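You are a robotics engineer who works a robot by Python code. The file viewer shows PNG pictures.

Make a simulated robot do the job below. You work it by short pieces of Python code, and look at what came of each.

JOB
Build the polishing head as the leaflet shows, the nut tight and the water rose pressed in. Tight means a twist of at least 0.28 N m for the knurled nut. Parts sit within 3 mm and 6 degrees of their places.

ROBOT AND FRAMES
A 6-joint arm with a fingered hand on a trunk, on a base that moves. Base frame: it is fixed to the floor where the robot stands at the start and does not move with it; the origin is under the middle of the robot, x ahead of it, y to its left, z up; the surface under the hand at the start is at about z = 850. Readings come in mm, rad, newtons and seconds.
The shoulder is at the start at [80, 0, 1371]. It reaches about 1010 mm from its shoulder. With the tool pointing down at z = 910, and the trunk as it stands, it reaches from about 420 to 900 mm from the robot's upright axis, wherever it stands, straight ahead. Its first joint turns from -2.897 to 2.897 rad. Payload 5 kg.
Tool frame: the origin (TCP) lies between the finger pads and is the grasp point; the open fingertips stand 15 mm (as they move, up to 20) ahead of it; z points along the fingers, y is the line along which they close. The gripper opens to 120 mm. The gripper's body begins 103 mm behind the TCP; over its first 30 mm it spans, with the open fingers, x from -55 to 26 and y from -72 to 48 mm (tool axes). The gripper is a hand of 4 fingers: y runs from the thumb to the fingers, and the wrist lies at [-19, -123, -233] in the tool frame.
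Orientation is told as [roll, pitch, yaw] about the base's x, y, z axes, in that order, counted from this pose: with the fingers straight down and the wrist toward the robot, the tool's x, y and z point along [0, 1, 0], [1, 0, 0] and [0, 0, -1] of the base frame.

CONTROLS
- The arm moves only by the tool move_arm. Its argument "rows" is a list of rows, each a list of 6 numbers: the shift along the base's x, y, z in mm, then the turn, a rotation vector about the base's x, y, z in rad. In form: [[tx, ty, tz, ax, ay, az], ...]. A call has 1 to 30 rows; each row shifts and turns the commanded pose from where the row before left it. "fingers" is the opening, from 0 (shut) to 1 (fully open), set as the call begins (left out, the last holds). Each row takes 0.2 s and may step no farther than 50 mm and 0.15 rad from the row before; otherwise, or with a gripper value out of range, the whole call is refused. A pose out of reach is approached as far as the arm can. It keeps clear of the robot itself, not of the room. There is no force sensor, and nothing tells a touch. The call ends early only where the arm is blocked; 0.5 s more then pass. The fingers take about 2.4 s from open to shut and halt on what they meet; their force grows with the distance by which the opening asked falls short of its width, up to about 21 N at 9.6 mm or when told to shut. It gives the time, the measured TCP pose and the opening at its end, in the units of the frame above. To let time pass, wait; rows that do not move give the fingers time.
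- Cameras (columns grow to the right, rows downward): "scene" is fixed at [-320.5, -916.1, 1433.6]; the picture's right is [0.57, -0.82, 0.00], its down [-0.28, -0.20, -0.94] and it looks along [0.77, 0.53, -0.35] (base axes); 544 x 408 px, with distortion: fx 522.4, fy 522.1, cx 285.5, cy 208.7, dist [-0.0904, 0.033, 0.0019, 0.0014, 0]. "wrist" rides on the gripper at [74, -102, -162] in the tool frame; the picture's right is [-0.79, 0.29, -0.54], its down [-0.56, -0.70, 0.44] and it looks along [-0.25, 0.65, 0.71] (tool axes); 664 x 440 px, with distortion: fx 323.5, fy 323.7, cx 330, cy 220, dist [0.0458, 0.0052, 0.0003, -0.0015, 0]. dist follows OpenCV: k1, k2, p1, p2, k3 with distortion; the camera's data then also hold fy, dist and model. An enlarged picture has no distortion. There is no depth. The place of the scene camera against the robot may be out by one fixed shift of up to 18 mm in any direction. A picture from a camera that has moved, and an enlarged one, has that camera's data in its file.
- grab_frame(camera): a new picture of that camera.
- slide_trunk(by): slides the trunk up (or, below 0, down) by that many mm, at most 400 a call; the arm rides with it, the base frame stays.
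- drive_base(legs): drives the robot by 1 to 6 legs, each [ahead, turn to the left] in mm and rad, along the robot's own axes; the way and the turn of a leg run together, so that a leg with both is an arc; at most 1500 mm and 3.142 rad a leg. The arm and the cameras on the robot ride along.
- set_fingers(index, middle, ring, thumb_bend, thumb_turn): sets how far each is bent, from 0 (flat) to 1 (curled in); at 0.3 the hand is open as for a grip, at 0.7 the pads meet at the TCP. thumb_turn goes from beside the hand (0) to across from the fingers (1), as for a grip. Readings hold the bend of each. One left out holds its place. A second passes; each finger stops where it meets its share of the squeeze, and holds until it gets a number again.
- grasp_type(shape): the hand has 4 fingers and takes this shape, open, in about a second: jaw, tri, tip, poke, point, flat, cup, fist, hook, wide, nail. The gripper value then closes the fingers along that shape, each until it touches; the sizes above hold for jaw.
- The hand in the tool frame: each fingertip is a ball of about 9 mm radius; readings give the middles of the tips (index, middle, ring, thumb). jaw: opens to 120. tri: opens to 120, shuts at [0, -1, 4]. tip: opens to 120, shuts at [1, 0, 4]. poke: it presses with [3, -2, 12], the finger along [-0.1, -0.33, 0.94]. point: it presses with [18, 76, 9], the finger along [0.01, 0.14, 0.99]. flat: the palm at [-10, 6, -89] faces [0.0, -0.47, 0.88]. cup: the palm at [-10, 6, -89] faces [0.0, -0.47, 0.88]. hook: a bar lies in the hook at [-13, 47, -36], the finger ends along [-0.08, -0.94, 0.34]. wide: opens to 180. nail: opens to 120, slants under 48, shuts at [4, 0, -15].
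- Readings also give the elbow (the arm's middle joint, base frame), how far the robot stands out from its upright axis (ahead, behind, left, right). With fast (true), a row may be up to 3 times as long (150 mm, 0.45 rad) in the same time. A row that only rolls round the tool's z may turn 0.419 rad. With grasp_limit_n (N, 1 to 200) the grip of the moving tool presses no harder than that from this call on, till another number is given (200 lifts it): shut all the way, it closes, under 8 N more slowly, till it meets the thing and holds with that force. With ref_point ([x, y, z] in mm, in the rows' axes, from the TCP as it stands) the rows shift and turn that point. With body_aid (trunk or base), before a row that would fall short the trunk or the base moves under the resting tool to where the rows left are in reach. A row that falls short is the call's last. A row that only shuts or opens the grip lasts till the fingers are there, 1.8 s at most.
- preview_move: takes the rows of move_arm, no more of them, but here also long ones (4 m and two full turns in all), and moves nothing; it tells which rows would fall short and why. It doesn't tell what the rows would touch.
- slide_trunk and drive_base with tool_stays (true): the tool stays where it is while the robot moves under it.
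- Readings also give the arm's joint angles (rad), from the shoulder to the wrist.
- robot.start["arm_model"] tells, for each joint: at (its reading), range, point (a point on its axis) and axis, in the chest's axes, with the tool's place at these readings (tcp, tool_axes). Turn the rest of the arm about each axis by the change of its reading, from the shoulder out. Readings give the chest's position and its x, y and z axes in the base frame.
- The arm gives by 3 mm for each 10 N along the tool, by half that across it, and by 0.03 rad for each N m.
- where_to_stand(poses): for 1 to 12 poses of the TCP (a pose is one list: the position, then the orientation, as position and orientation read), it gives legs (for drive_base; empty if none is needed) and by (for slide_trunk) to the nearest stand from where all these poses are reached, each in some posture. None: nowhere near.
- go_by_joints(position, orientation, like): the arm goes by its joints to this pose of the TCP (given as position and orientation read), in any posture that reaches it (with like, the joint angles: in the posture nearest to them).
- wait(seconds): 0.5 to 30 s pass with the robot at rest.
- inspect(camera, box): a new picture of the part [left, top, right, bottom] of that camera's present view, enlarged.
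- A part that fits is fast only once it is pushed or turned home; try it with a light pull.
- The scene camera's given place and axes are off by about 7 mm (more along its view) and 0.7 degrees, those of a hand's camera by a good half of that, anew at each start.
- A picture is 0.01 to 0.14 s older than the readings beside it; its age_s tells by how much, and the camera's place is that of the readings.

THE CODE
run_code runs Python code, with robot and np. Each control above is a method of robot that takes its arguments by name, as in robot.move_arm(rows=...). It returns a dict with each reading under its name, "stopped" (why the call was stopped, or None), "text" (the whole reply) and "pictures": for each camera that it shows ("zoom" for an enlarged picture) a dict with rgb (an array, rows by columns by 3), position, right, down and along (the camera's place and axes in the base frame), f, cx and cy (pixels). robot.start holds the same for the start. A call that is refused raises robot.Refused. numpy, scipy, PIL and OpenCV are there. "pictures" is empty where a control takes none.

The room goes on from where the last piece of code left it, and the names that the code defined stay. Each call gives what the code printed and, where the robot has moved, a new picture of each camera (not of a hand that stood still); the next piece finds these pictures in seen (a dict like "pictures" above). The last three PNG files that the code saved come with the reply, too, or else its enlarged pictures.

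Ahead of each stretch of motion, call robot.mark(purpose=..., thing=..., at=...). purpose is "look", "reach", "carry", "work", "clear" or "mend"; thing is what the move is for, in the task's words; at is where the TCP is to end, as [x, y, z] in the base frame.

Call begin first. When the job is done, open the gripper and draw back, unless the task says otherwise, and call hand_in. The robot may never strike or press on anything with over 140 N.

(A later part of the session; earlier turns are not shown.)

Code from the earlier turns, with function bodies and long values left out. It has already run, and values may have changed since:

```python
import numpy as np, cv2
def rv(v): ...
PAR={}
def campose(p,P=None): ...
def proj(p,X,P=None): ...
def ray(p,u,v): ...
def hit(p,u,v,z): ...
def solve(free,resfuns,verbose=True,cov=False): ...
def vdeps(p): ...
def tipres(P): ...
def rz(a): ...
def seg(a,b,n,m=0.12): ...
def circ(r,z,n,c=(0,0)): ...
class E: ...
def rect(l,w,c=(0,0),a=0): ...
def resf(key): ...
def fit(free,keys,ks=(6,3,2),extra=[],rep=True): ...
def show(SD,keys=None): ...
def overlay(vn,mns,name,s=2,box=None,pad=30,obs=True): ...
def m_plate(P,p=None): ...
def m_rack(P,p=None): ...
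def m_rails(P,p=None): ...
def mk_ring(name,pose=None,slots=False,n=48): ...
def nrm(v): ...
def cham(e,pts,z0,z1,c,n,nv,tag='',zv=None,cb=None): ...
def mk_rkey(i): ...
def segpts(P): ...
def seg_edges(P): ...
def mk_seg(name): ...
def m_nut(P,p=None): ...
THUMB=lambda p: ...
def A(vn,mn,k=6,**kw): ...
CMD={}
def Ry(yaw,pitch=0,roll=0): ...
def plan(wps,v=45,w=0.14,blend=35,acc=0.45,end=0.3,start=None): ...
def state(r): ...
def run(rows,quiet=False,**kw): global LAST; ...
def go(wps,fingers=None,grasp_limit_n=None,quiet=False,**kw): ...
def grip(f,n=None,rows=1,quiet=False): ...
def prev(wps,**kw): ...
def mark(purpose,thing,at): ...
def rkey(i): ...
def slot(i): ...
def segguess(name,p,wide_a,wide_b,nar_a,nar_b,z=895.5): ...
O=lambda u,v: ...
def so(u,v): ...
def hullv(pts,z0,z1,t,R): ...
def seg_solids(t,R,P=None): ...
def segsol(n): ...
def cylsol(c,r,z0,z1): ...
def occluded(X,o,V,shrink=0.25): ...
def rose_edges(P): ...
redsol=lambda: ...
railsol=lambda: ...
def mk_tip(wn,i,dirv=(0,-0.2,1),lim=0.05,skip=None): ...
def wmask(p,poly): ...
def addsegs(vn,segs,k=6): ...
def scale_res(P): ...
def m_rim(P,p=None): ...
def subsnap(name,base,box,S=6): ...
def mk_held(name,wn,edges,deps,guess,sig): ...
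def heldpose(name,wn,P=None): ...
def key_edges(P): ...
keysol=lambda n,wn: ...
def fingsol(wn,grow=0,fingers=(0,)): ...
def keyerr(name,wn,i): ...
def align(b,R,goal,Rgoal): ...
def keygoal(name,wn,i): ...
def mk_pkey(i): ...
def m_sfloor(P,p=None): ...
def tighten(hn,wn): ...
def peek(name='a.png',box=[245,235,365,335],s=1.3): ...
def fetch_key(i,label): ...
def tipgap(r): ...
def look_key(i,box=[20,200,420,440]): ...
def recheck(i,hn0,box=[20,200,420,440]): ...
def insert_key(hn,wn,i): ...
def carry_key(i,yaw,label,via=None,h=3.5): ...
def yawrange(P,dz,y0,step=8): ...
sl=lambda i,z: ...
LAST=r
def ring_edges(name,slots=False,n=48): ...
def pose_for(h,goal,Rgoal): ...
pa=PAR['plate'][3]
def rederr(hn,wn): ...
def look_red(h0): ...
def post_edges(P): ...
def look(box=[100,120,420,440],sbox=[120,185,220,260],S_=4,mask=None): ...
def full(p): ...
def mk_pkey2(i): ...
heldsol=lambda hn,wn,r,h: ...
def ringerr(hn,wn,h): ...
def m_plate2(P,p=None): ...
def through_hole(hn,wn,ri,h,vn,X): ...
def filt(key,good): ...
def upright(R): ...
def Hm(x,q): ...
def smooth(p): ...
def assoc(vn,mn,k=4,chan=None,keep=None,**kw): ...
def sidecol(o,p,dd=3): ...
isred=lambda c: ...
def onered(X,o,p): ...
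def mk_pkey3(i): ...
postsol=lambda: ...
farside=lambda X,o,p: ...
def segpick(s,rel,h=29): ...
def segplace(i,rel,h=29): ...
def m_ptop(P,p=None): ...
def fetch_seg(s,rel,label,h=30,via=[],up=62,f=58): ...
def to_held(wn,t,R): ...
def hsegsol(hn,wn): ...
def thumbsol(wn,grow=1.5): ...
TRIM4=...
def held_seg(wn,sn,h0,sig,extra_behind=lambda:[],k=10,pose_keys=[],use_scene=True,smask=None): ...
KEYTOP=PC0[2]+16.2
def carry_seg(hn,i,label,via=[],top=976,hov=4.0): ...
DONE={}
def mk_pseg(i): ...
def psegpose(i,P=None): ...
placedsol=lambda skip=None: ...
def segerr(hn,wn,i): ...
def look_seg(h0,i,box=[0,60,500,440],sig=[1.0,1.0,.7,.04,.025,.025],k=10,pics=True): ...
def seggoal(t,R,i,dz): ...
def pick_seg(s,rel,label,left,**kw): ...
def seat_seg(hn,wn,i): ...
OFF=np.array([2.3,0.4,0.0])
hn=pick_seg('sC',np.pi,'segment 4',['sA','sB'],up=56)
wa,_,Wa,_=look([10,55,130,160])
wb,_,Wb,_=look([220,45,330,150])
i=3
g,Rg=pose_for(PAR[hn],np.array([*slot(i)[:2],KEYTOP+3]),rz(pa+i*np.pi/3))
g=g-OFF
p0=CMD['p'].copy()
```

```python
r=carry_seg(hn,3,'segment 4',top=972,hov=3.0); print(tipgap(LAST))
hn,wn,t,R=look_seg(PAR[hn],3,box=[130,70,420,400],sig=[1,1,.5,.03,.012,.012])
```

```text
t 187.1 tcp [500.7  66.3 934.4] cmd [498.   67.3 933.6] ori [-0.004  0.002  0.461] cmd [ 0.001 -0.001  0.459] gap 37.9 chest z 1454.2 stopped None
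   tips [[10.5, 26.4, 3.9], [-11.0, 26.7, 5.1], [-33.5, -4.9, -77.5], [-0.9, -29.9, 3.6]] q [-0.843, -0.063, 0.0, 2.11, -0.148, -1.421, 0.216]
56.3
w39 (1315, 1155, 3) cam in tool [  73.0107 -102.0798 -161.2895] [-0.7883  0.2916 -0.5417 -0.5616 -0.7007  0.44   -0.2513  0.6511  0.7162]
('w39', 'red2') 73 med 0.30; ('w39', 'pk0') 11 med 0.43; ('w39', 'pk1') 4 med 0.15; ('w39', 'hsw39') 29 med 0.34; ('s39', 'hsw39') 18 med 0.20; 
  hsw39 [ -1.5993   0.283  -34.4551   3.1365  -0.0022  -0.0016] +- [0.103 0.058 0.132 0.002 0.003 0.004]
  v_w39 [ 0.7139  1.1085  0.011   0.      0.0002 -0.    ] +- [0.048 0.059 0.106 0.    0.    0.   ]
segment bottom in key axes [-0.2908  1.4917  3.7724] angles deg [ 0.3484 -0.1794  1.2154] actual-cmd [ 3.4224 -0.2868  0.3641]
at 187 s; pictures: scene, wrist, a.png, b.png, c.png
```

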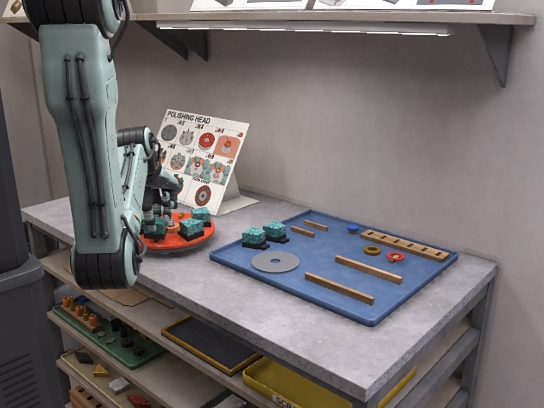

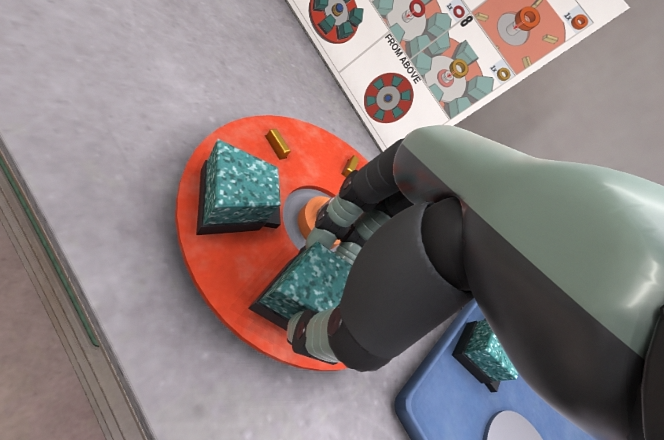

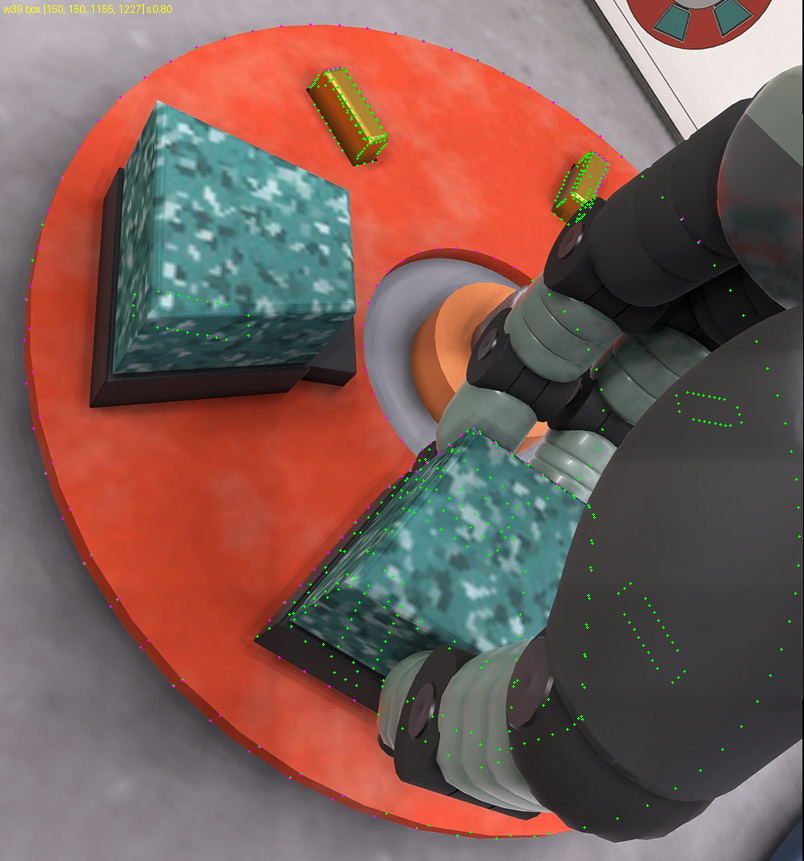

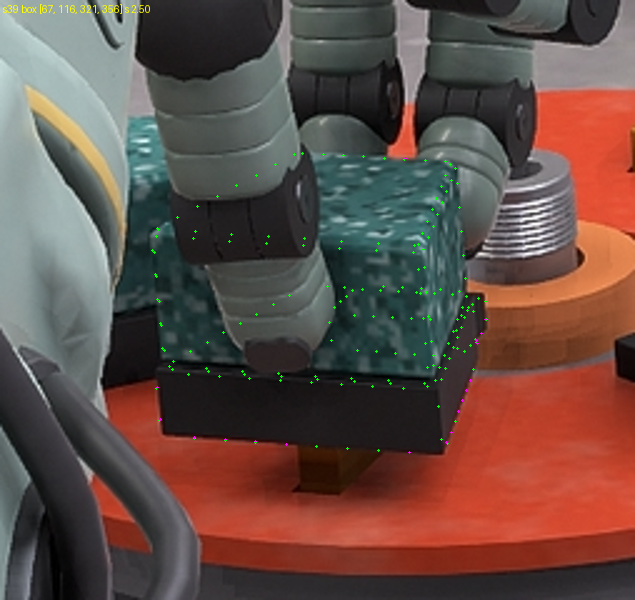

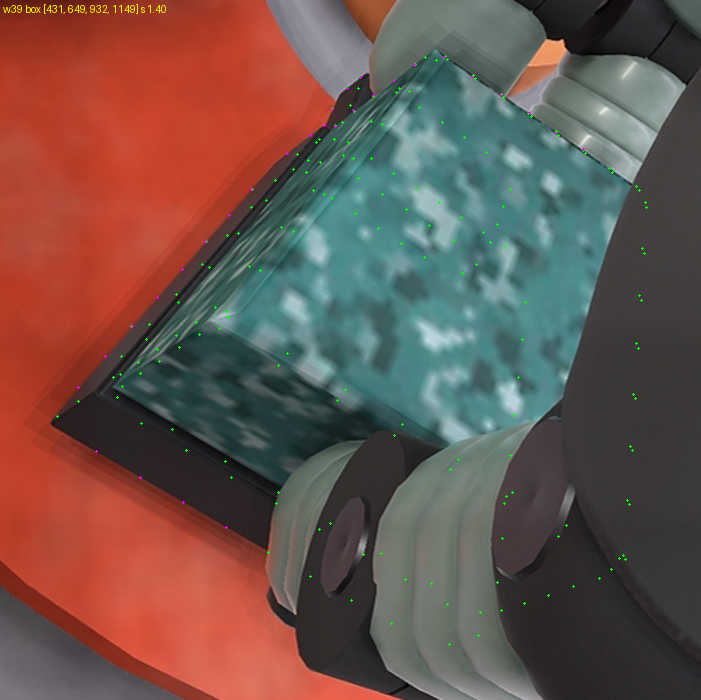

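```python
g,Rg=seggoal(t,R,3,1.7); print(g-CMD['p']); mark('carry','segment 4',g); r=go([(g,Rg)])
hn,wn,t,R=look_seg(PAR[hn],3,box=[130,70,420,400],sig=[.5,.5,.4,.02,.01,.01],pics=False)
```

```text
[-0.8829  1.0336 -2.067 ]
t 187.6 tcp [498.9  67.8 932.5] cmd [497.1  68.3 931.5] ori [ 0.008 -0.002  0.446] cmd [ 0.007 -0.004  0.438] gap 37.9 chest z 1454.2 stopped None
   tips [[10.5, 26.4, 3.9], [-11.0, 26.7, 5.1], [-33.5, -4.9, -77.5], [-0.9, -29.9, 3.6]] q [-0.848, -0.072, 0.0, 2.108, -0.157, -1.405, 0.244]
w40 (1315, 1155, 3) cam in tool [  73.9871 -100.2571 -160.9141] [-0.7884  0.287  -0.5441 -0.5604 -0.6999  0.4429 -0.2537  0.6541  0.7126]
('w40', 'red2') 71 med 0.27; ('w40', 'pk0') 12 med 0.34; ('w40', 'pk1') 4 med 0.15; ('w40', 'hsw40') 29 med 0.30; ('s40', 'hsw40') 15 med 0.40; 
  hsw40 [ -1.7047   0.3279 -34.2353   3.1366  -0.0018  -0.0011] +- [0.108 0.061 0.139 0.002 0.003 0.004]
  v_w40 [ 0.1038 -0.1346 -0.6785 -0.0002  0.0004 -0.    ] +- [0.05  0.061 0.107 0.    0.    0.   ]
segment bottom in key axes [ 0.3739 -0.486   1.503 ] angles deg [-0.2869  0.2915  0.2207] actual-cmd [ 2.8789 -0.291  -0.0475]
at 188 s; pictures: scene, wrist, 728_zoom.png, 729_zoom.png, 730_zoom.png
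```

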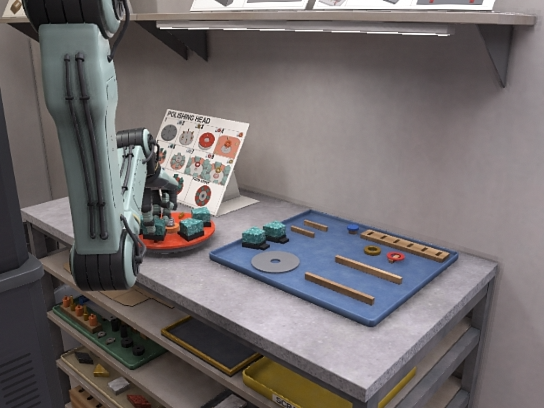

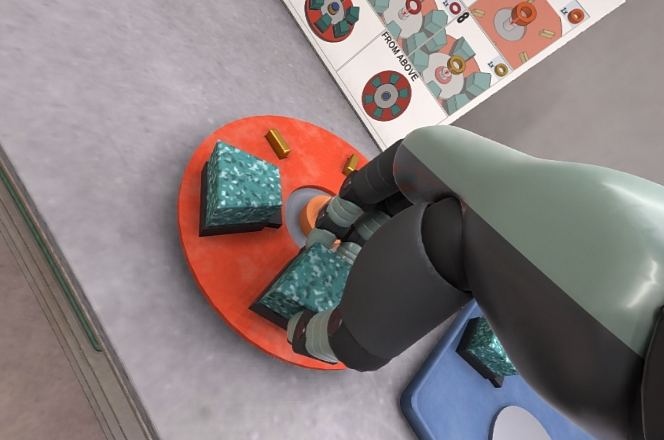

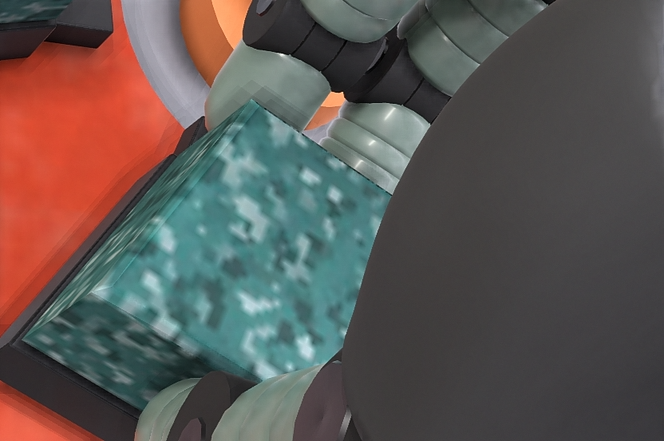

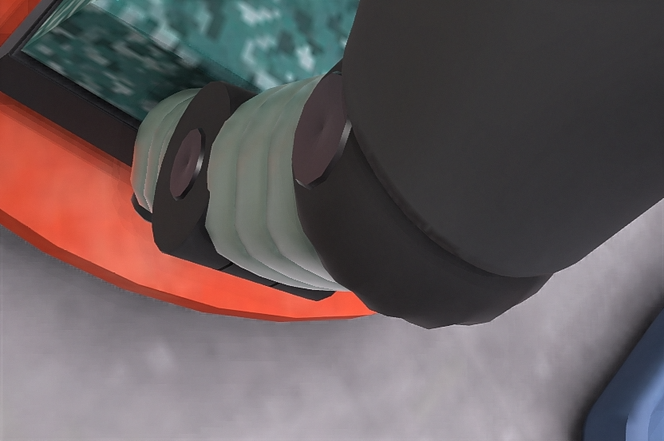

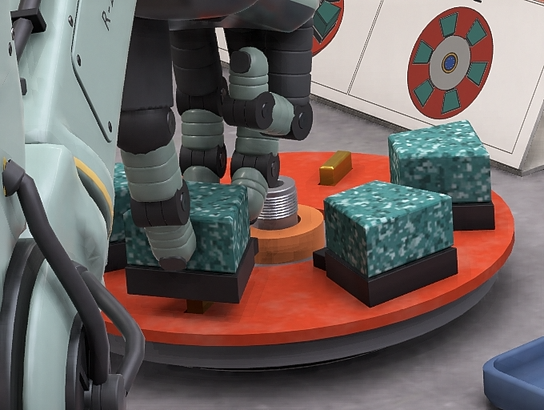

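```python
r=seat_seg(hn,wn,3)
hn,wn,t,R=look_seg(PAR[hn],3,box=[130,70,420,400],sig=[.6,.6,1.5,.02,.012,.012],pics=False)
```

```text
t 189.1 tcp [500.5  67.5 920.6] cmd [498.   68.4 919.2] ori [-0.004  0.003  0.445] cmd [0.001 0.001 0.434] gap 37.9 chest z 1454.3 stopped None
   tips [[9.0, 27.4, 5.4], [-12.2, 26.8, 5.1], [-33.5, -4.9, -77.5], [0.3, -30.3, 3.0]] q [-0.852, -0.073, 0.0, 2.077, -0.166, -1.382, 0.248]
w41 (1315, 1155, 3) cam in tool [  74.2393 -100.8209 -161.2965] [-0.7893  0.2887 -0.5419 -0.5598 -0.7009  0.4419 -0.2523  0.6522  0.7149]
('w41', 'red2') 70 med 0.28; ('w41', 'pk0') 14 med 0.40; ('w41', 'pk1') 14 med 0.62; ('w41', 'hsw41') 19 med 0.28; ('s41', 'hsw41') 27 med 0.15; 
  hsw41 [ -1.6209   0.4435 -34.1607   3.1097  -0.0032  -0.0039] +- [0.102 0.091 0.13  0.003 0.004 0.004]
  v_w41 [ 0.1888  0.1954 -0.0578 -0.0002  0.0001  0.0001] +- [0.048 0.06  0.1   0.    0.    0.   ]
segment bottom in key axes [-0.4936  0.1581 -9.7146] angles deg [ 0.3811  0.0312 -1.3483] actual-cmd [ 3.068  -0.2863  0.9573]
at 189 s; pictures: scene, wrist, 739_zoom.png, 740_zoom.png, 741_zoom.png
```

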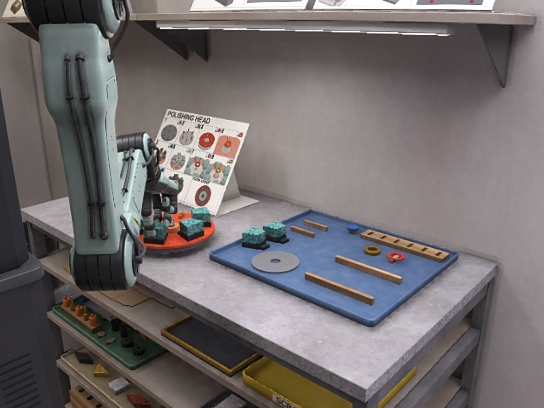

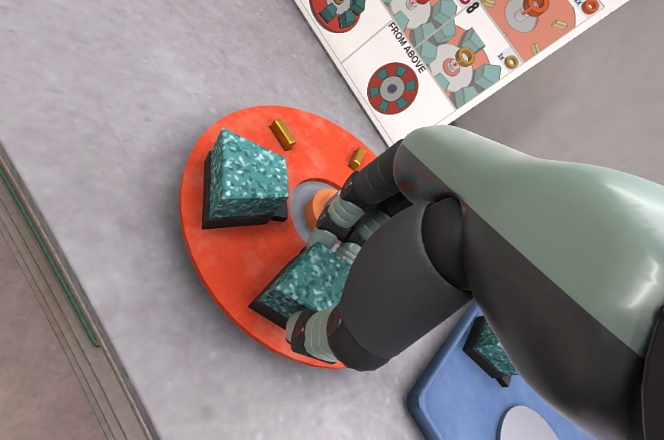

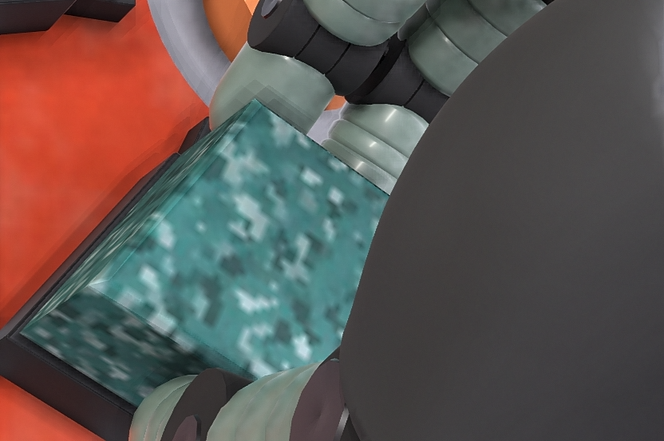

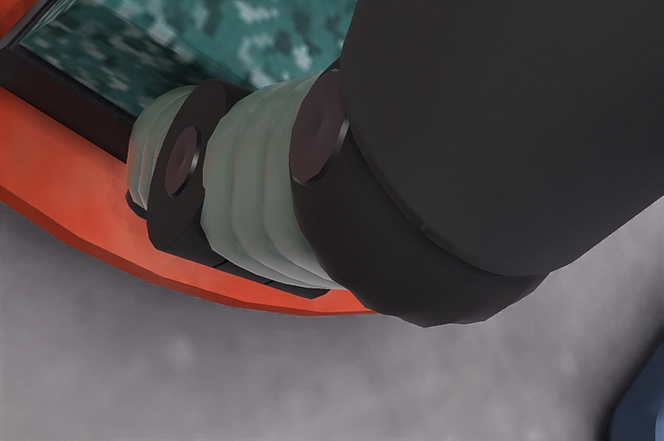

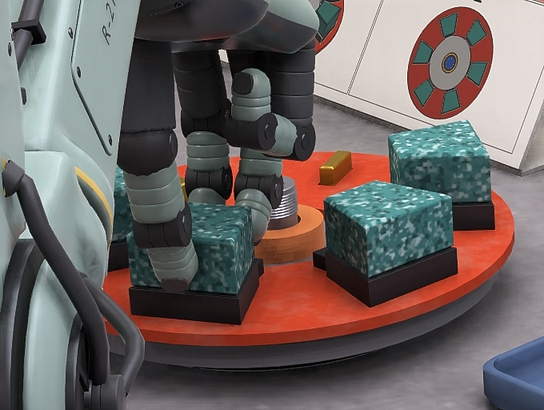

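```python
mark('clear','segment 4',CMD['p']); r=grip(56/120); DONE[3]=1
hn=pick_seg('sB',0,'segment 5',['sA'],up=56); print(tipgap(LAST))
```

```text
t 190.7 tcp [500.7  67.7 919.2] cmd [498.   68.4 919.2] ori [-0.004  0.003  0.445] cmd [0.001 0.001 0.434] gap 55.5 chest z 1454.2 stopped None
   tips [[11.2, 37.1, 5.1], [-10.8, 36.8, 4.3], [-33.5, -7.5, -66.4], [0.1, -39.2, 3.8]] q [-0.852, -0.073, 0.0, 2.075, -0.166, -1.381, 0.248]
t 194.0 tcp [ 743.  -127.9  891.5] cmd [ 739.5 -128.   890.3] ori [-0.005 -0.002  1.483] cmd [-0.    -0.     1.475] gap 56.8 chest z 1454.3 stopped None
   tips [[10.4, 38.1, 5.3], [-11.5, 37.6, 4.5], [-33.4, -7.9, -65.3], [0.1, -39.2, 3.8]] q [-0.082, 0.602, 0.0, 1.03, 0.648, -1.597, -1.51]
t 195.5 tcp [ 742.3 -129.1  889.5] cmd [ 739.5 -128.   890.3] ori [-0.005 -0.002  1.483] cmd [-0.    -0.     1.475] gap 38.9 chest z 1454.2 stopped None
   tips [[11.1, 27.4, 4.7], [-12.7, 26.8, 5.1], [-32.2, -7.9, -71.9], [1.1, -30.2, 3.6]] q [-0.082, 0.602, 0.0, 1.026, 0.648, -1.595, -1.511]
w42 (916, 879, 3) cam in tool [  73.1853 -101.0551 -162.2704] [-0.7893  0.2886 -0.5419 -0.5598 -0.7008  0.4421 -0.2522  0.6523  0.7147]
as it lay [  0.1746   1.1643 -33.5891  -0.0073   0.0043   0.0019]
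('w42', 'hsw42') 32 med 0.38; 
  hsw42 [ -1.4383   1.0362 -34.3652  -0.0251  -0.0002   0.0004] +- [0.133 0.084 0.272 0.003 0.004 0.005]
57.599999999999994
at 195 s; pictures: scene, wrist, a.png
```

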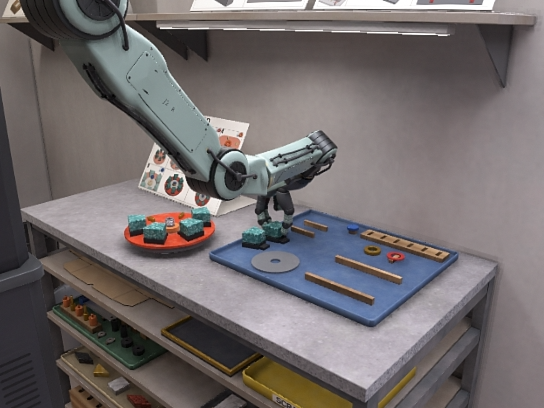

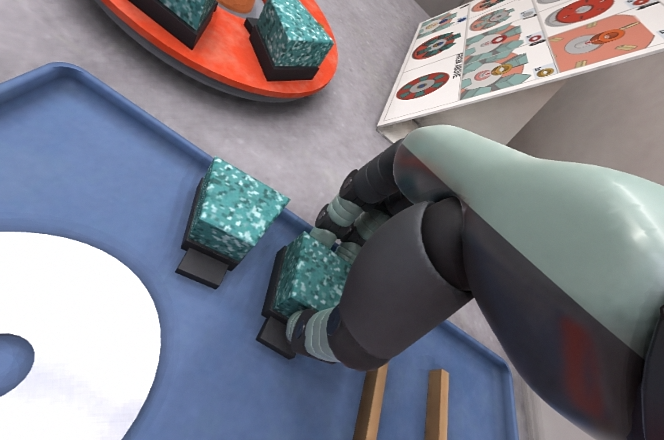

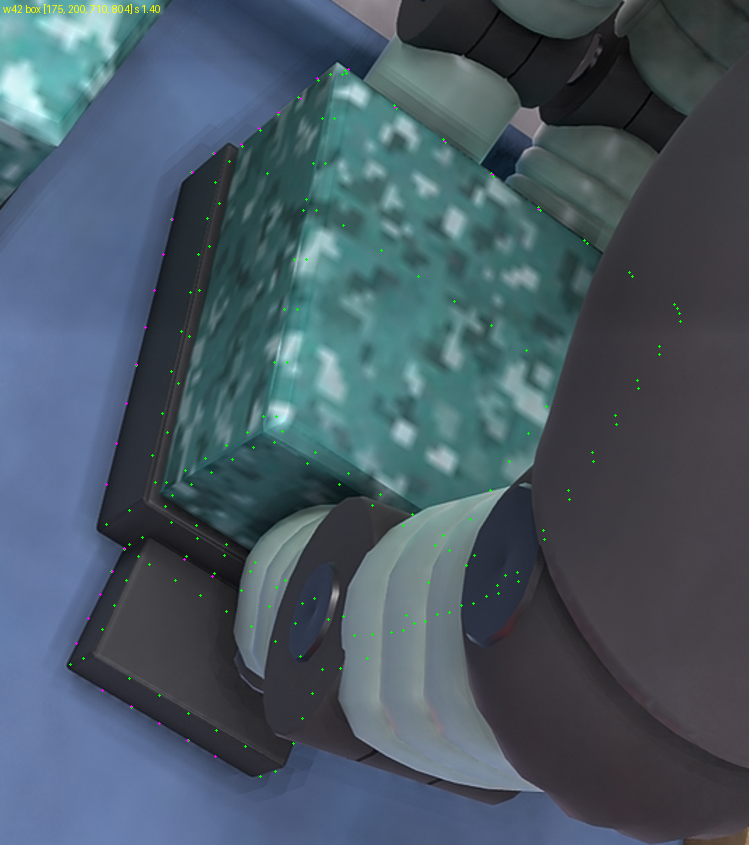

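```python
r=carry_seg(hn,0,'segment 5',top=972,hov=3.0); print(tipgap(LAST))
hn,wn,t,R=look_seg(PAR[hn],0,box=[0,190,440,440],sig=[1,1,.5,.03,.012,.012])
```

```text
t 199.3 tcp [654.1 139.6 933.7] cmd [652.5 138.8 933.1] ori [-0.003  0.004  0.473] cmd [ 0.    -0.     0.462] gap 37.8 chest z 1454.2 stopped None
   tips [[11.2, 27.2, 4.9], [-12.7, 26.8, 5.1], [-32.5, -6.3, -76.6], [1.1, -30.2, 3.6]] q [-0.75, 0.323, 0.0, 1.613, -0.091, -1.3, 0.138]
57.4
w43 (995, 1730, 3) cam in tool [  73.0095 -102.5547 -161.7108] [-0.7907  0.2863 -0.5412 -0.5577 -0.7015  0.4437 -0.2526  0.6526  0.7143]
('w43', 'red2') 34 med 0.60; ('w43', 'pk1') 20 med 1.78; ('w43', 'hsw43') 31 med 0.23; ('s43', 'hsw43') 13 med 0.21; 
  hsw43 [ -1.7854   0.9218 -34.3751  -0.0302  -0.0109   0.0068] +- [0.091 0.079 0.171 0.003 0.004 0.005]
  v_w43 [ 0.0951  0.1135 -0.0034 -0.0002 -0.0002  0.0008] +- [0.06  0.051 0.122 0.    0.    0.   ]
segment bottom in key axes [-1.0574  0.1033  3.4549] angles deg [-0.7088  0.5292  0.2639] actual-cmd [1.6342 0.416  0.4604]
at 199 s; pictures: scene, wrist, a.png, b.png, c.png
```

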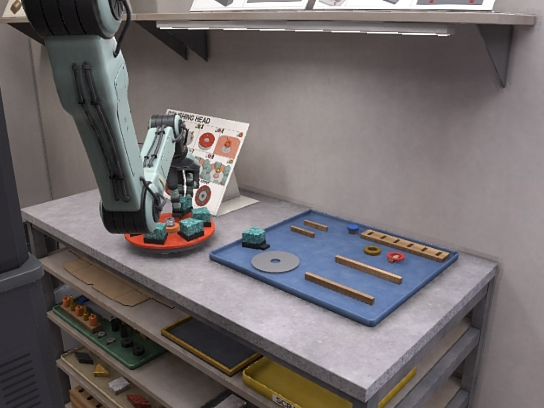

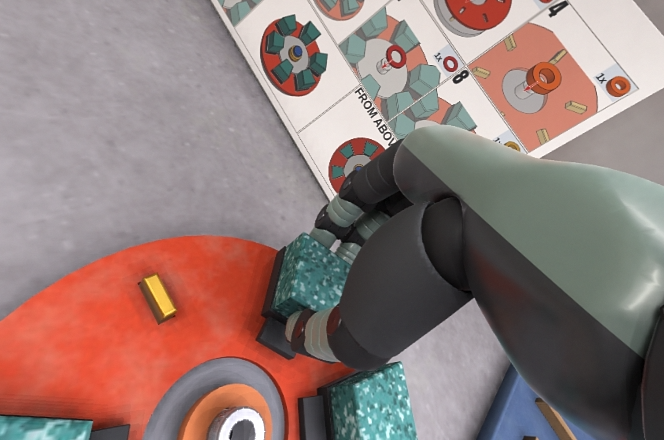

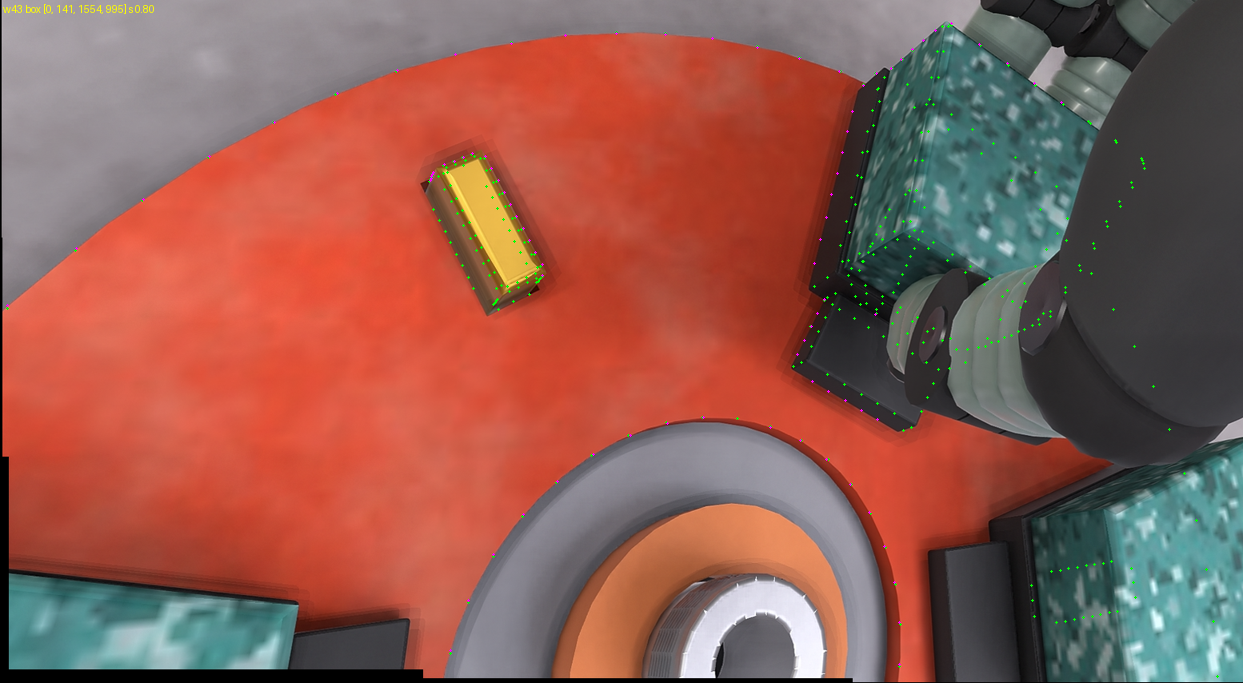

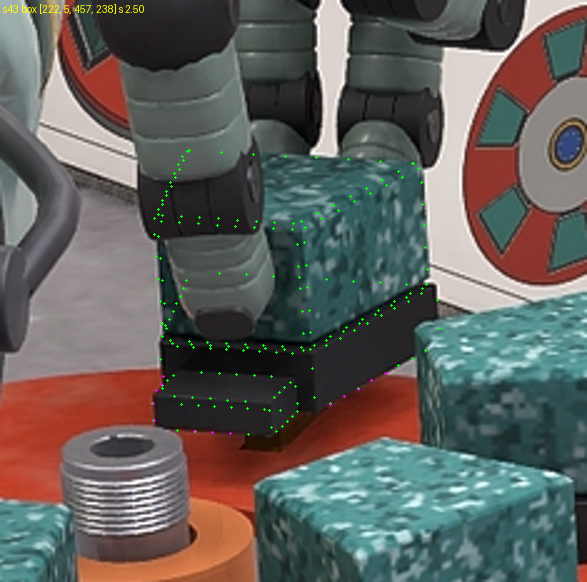

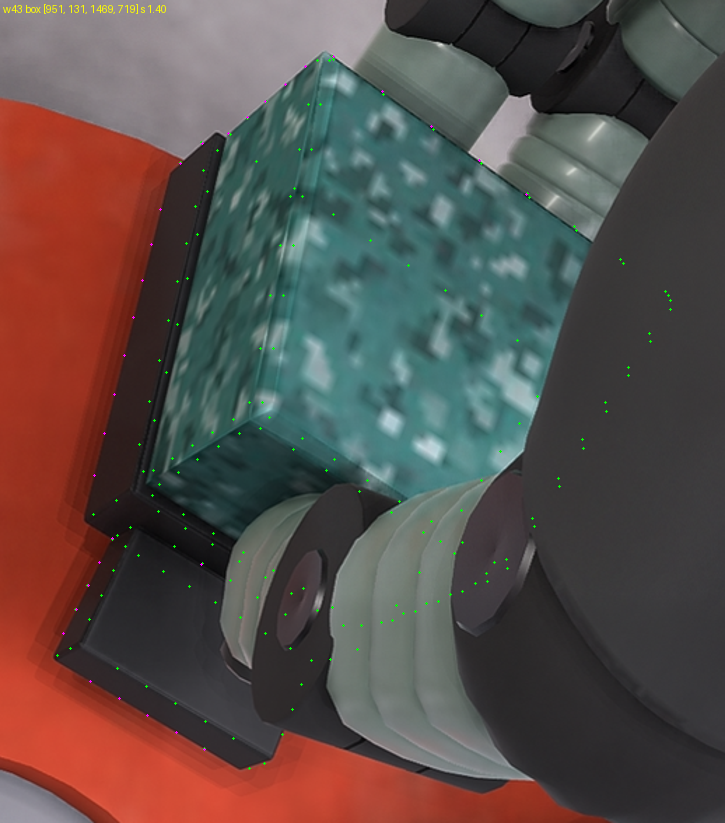

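```python
r=seat_seg(hn,wn,0)
hn,wn,t,R=look_seg(PAR[hn],0,box=[0,190,440,440],sig=[.6,.6,1.5,.02,.012,.012],pics=False)
```

```text
t 201.0 tcp [655.9 139.7 921.8] cmd [653.4 138.8 918.8] ori [ 0.007 -0.007  0.465] cmd [ 0.008 -0.007  0.457] gap 36.6 chest z 1455.2 stopped None
   tips [[11.7, 26.5, 5.0], [-10.7, 26.5, 4.7], [-33.4, -5.5, -77.3], [-0.1, -30.2, 3.9]] q [-0.747, 0.314, 0.0, 1.583, -0.087, -1.253, 0.148]
w44 (995, 1730, 3) cam in tool [  74.0307 -102.4822 -161.0071] [-0.7891  0.2895 -0.5417 -0.5601 -0.7011  0.4413 -0.2521  0.6516  0.7154]
('w44', 'red2') 33 med 0.47; ('w44', 'pk1') 19 med 1.11; ('w44', 'hsw44') 32 med 0.24; ('s44', 'hsw44') 7 med 0.06; 
  hsw44 [ -1.87     0.729  -34.518   -0.0181  -0.0165   0.0112] +- [0.099 0.079 0.188 0.003 0.004 0.006]
  v_w44 [ 0.3456 -0.2066 -0.7141 -0.0002 -0.0002  0.0006] +- [0.052 0.047 0.118 0.    0.    0.   ]
segment bottom in key axes [ 0.8557 -0.3203 -9.7238] angles deg [-0.5295  0.2988  0.631 ] actual-cmd [2.4921 0.6287 1.6918]
at 201 s; pictures: scene, wrist, 779_zoom.png, 780_zoom.png, 781_zoom.png
```

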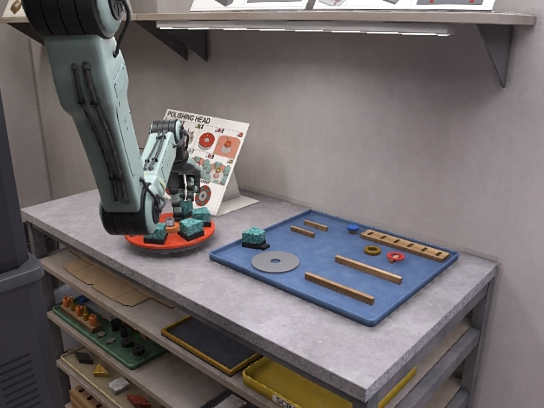

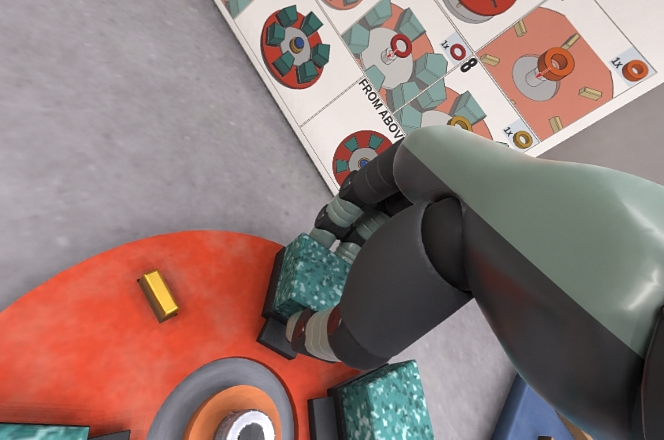

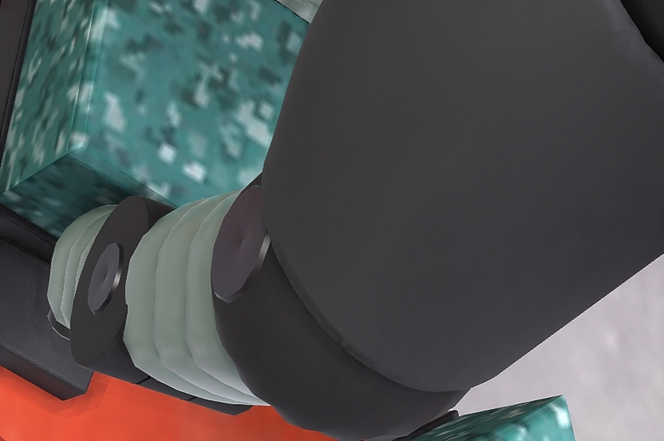

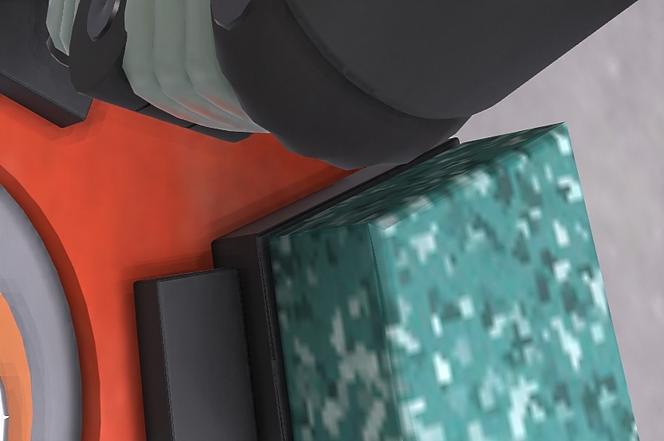

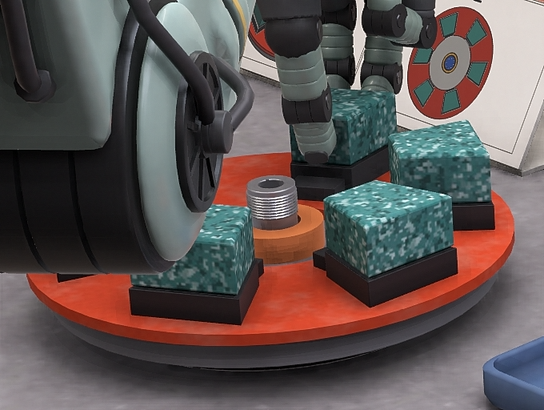

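```python
mark('clear','segment 5',CMD['p']); r=grip(56/120); DONE[0]=1
hn=pick_seg('sA',0,'segment 6',[],up=56); print(tipgap(LAST))
```

```text
t 202.5 tcp [656.3 138.4 920.7] cmd [653.4 138.8 918.8] ori [ 0.007 -0.007  0.465] cmd [ 0.008 -0.007  0.457] gap 55.8 chest z 1455.1 stopped None
   tips [[12.0, 36.2, 5.1], [-11.6, 38.8, 5.1], [-34.2, -9.2, -66.4], [-0.4, -39.0, 4.4]] q [-0.745, 0.314, 0.0, 1.581, -0.086, -1.251, 0.147]
t 205.7 tcp [ 675.3 -110.4  889.7] cmd [ 673.3 -110.   890.3] ori [-0.003 -0.001  1.607] cmd [0.  0.  1.6] gap 56.6 chest z 1455.1 stopped None
   tips [[12.0, 38.1, 5.4], [-11.6, 38.8, 5.1], [-34.2, -9.2, -66.4], [-0.4, -39.0, 4.4]] q [-0.113, 0.445, 0.0, 1.293, 0.656, -1.737, -1.518]
t 207.2 tcp [ 675.3 -110.5  889.7] cmd [ 673.3 -110.   890.3] ori [-0.003 -0.001  1.607] cmd [0.  0.  1.6] gap 38.3 chest z 1455.1 stopped None
   tips [[10.4, 27.0, 4.8], [-12.2, 27.1, 4.6], [-32.1, -8.0, -70.9], [0.4, -29.5, 3.0]] q [-0.113, 0.443, 0.0, 1.295, 0.656, -1.737, -1.518]
w45 (916, 879, 3) cam in tool [  72.9411 -101.4474 -161.7211] [-0.7894  0.2874 -0.5425 -0.5597 -0.7     0.4435 -0.2523  0.6537  0.7134]
as it lay [ -0.3726   0.2602 -33.6178  -0.0069   0.0023   0.0029]
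('w45', 'hsw45') 31 med 0.33; 
  hsw45 [ -1.6093   0.1599 -33.6071  -0.0234  -0.0045   0.0023] +- [0.131 0.085 0.265 0.003 0.003 0.005]
56.5
at 207 s; pictures: scene, wrist, a.png
```

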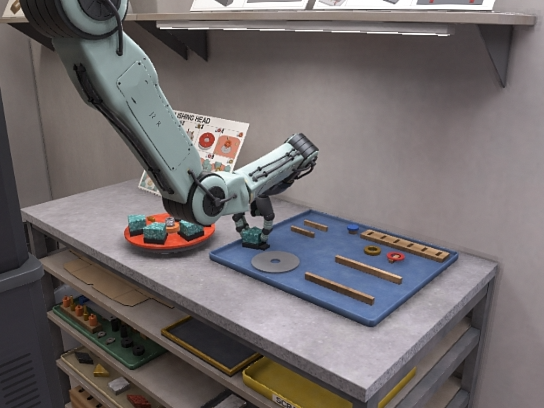

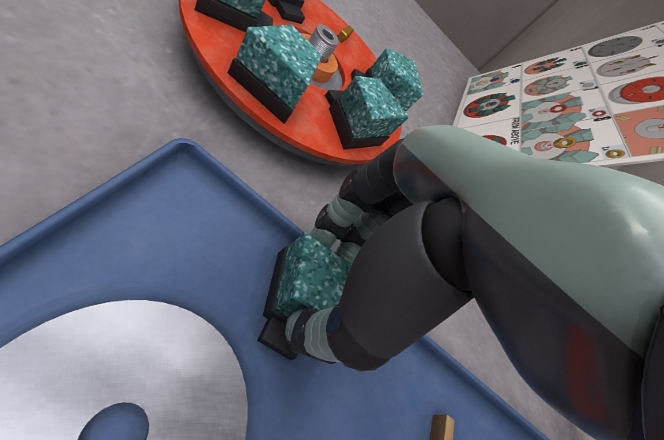

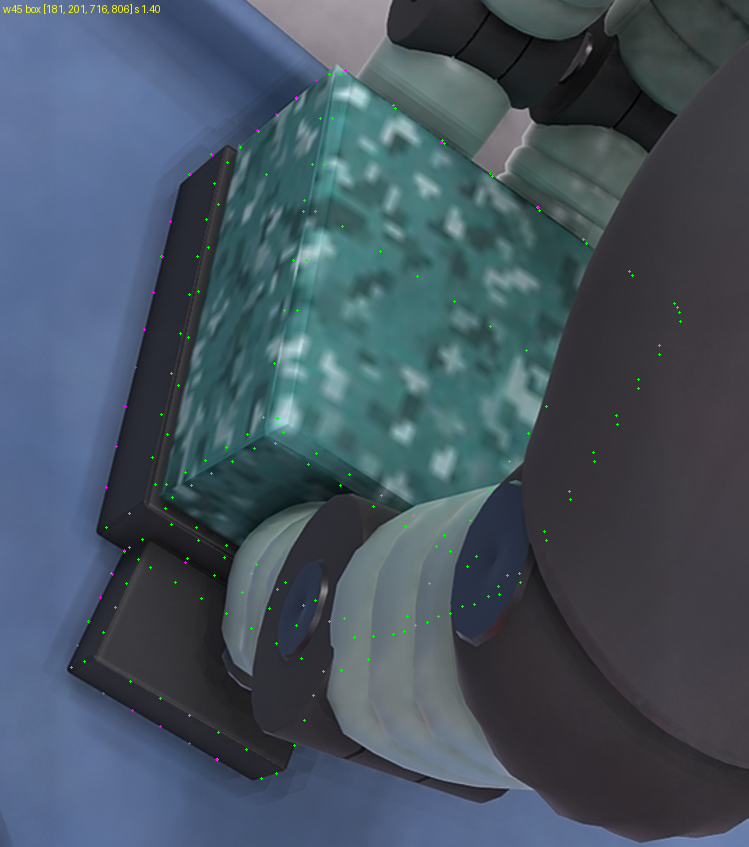

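```python
wg,_,Wg,_=look([0,280,270,440]); Wg['masks']=[wmask(Wg,TRIM4)]; overlay(wg,['grey'],'g.png',0.8,pad=30)
r=carry_seg(hn,1,'segment 6',top=972,hov=3.0); print(tipgap(LAST))
hn,wn,t,R=look_seg(PAR[hn],1,box=[0,190,440,440],sig=[1,1,.5,.03,.012,.012])
```

```text
w46 (641, 1059, 3) cam in tool [  72.9411 -101.4474 -161.7211] [-0.7894  0.2874 -0.5425 -0.5597 -0.7     0.4435 -0.2523  0.6537  0.7134]
t 211.0 tcp [585.7 189.9 933.1] cmd [581.5 189.4 932.3] ori [0.    0.    1.519] cmd [ 0.005 -0.002  1.507] gap 37.1 chest z 1455.1 stopped None
   tips [[10.4, 27.0, 4.8], [-12.2, 27.1, 4.6], [-33.0, -4.4, -77.8], [-0.8, -29.8, 3.6]] q [-0.7, 0.412, 0.0, 1.473, 0.517, -1.489, -0.894]
56.8
w47 (995, 1730, 3) cam in tool [  74.5778 -102.799  -161.8   ] [-0.7892  0.2892 -0.5418 -0.5603 -0.7002  0.4425 -0.2514  0.6528  0.7146]
('w47', 'red2') 27 med 0.17; ('w47', 'hsw47') 31 med 0.21; ('s47', 'hsw47') 7 med 0.11; 
  hsw47 [ -1.7803  -0.5734 -33.6754  -0.0036  -0.0068   0.0046] +- [0.102 0.092 0.266 0.003 0.004 0.007]
  v_w47 [ 0.1344 -0.1481 -0.1948 -0.     -0.      0.    ] +- [0.057 0.068 0.138 0.    0.    0.   ]
segment bottom in key axes [-0.4125 -2.5201  3.397 ] angles deg [-0.3342  0.2489  1.8576] actual-cmd [3.9166 0.0594 0.4638]
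at 211 s; pictures: scene, wrist, a.png, b.png, c.png
```

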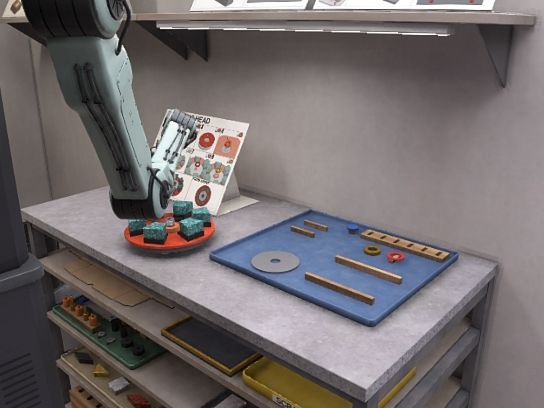

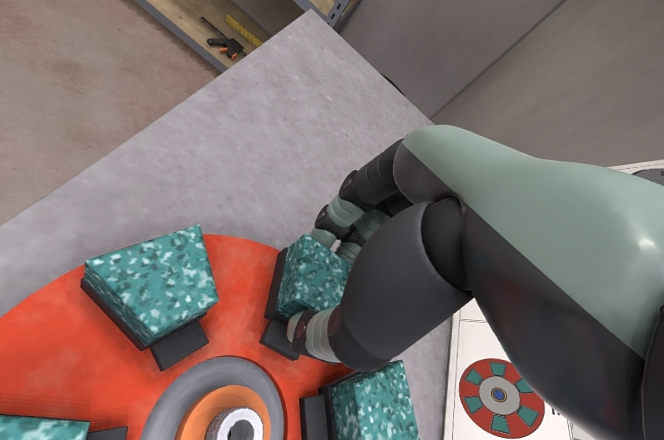

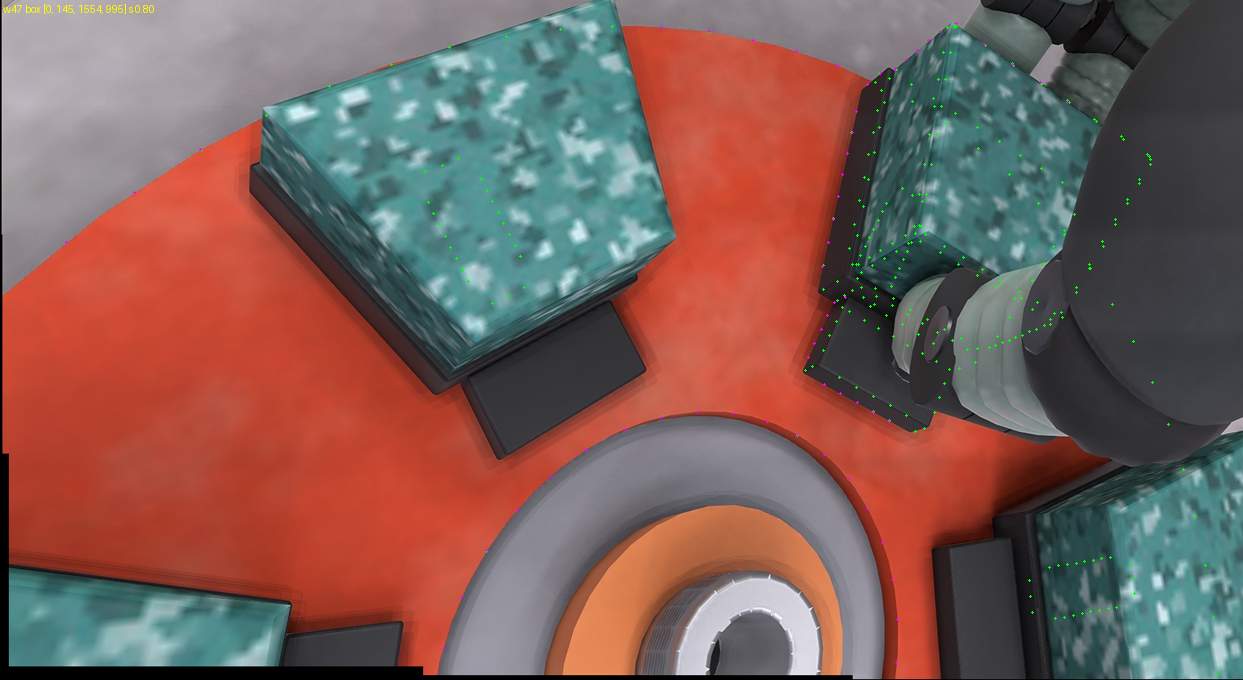

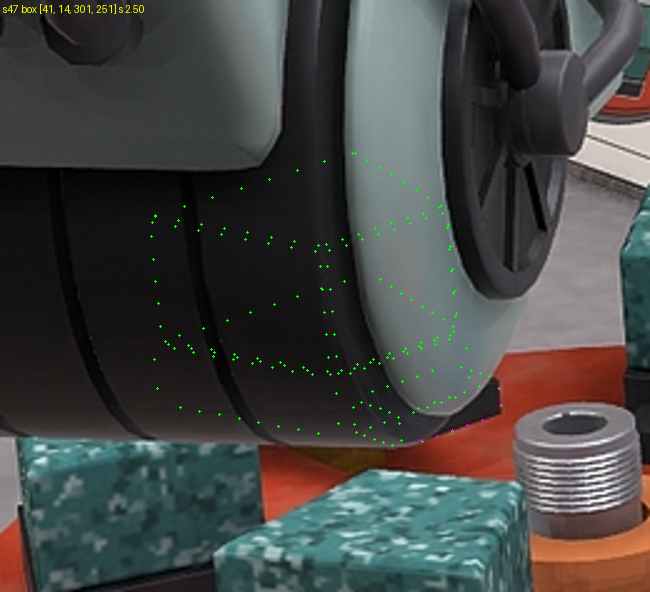

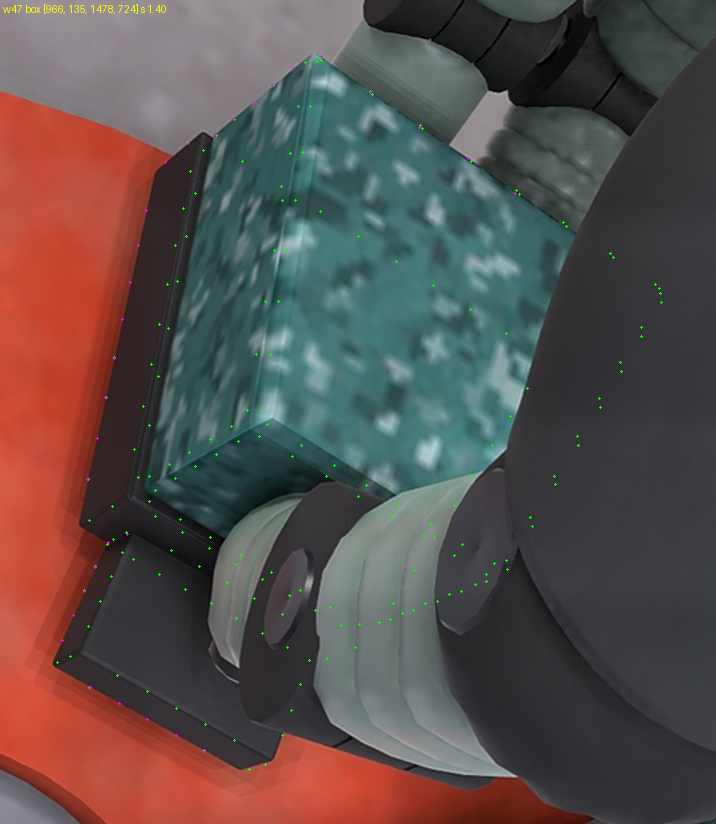

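```python
g,Rg=seggoal(t,R,1,1.7); print(g-CMD['p']); g=CMD['p']+(g-CMD['p'])*[0.8,0.8,1]; mark('carry','segment 6',g); r=go([(g,Rg)])
hn,wn,t,R=look_seg(PAR[hn],1,box=[0,190,440,440],sig=[.5,.5,.4,.02,.01,.01],pics=False)
overlay(wn,[hn,'red2','ps0','ps2','ps3','ptop'],'a.png',0.8)
print({k:PAR[k] for k in PAR if k.startswith('ps') or k.startswith('pk')})
```

```text
[-2.2354  0.6103 -1.6654]
t 211.6 tcp [584.5 190.  930.7] cmd [579.7 189.8 930.6] ori [ 0.006 -0.007  1.485] cmd [ 0.01  -0.007  1.475] gap 37.1 chest z 1455.1 stopped None
   tips [[10.4, 27.0, 4.8], [-12.2, 27.1, 4.6], [-33.0, -4.4, -77.8], [-0.8, -29.8, 3.6]] q [-0.702, 0.4, 0.0, 1.487, 0.51, -1.47, -0.86]
w48 (995, 1730, 3) cam in tool [  75.7695 -102.5481 -163.0702] [-0.7893  0.2875 -0.5425 -0.5591 -0.7017  0.4416 -0.2538  0.6519  0.7146]
('w48', 'red2') 26 med 0.22; ('w48', 'hsw48') 30 med 0.19; ('s48', 'hsw48') 2 med 0.32; 
  hsw48 [ -1.7231  -0.6175 -33.7906  -0.0037  -0.0081   0.0037] +- [0.113 0.087 0.244 0.003 0.004 0.007]
  v_w48 [ 0.3483  0.0284 -0.2183 -0.     -0.      0.    ] +- [0.06  0.069 0.142 0.    0.    0.   ]
segment bottom in key axes [ 0.0452 -0.936   1.5014] angles deg [-0.1223 -0.178  -0.2382] actual-cmd [ 4.3303 -0.1091  0.3619]
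{'pk0': array([ 0. ,  0. , 16.1,  0. ,  0. ,  0. ]), 'pk1': array([ 0.1873,  0.1476, 16.259 ,  0.0048,  0.    ,  0.0004]), 'pk2': array([-0.3521, -0.0799, 16.1767, -0.0071,  0.0003,  0.0009]), 'pk3': array([-0.5483,  0.077 , 16.1567,  0.0026,  0.0001,  0.0002]), 'pk4': array([-0.344 , -0.0174, 16.1359,  0.0081, -0.0003,  0.0011]), 'pk5': array([ 0.1584,  0.0243, 16.1853, -0.0002,  0.0001, -0.0005]), 'ps0': array([0., 0., 0., 0., 0., 0.]), 'ps1': array([0., 0., 0., 0., 0., 0.]), 'ps2': array([0., 0., 0., 0., 0., 0.]), 'ps3': array([0., 0., 0., 0., 0., 0.]), 'ps4': array([0., 0., 0., 0., 0., 0.]), 'ps5': array([0., 0., 0., 0., 0., 0.])}
at 212 s; pictures: scene, wrist, a.png
```

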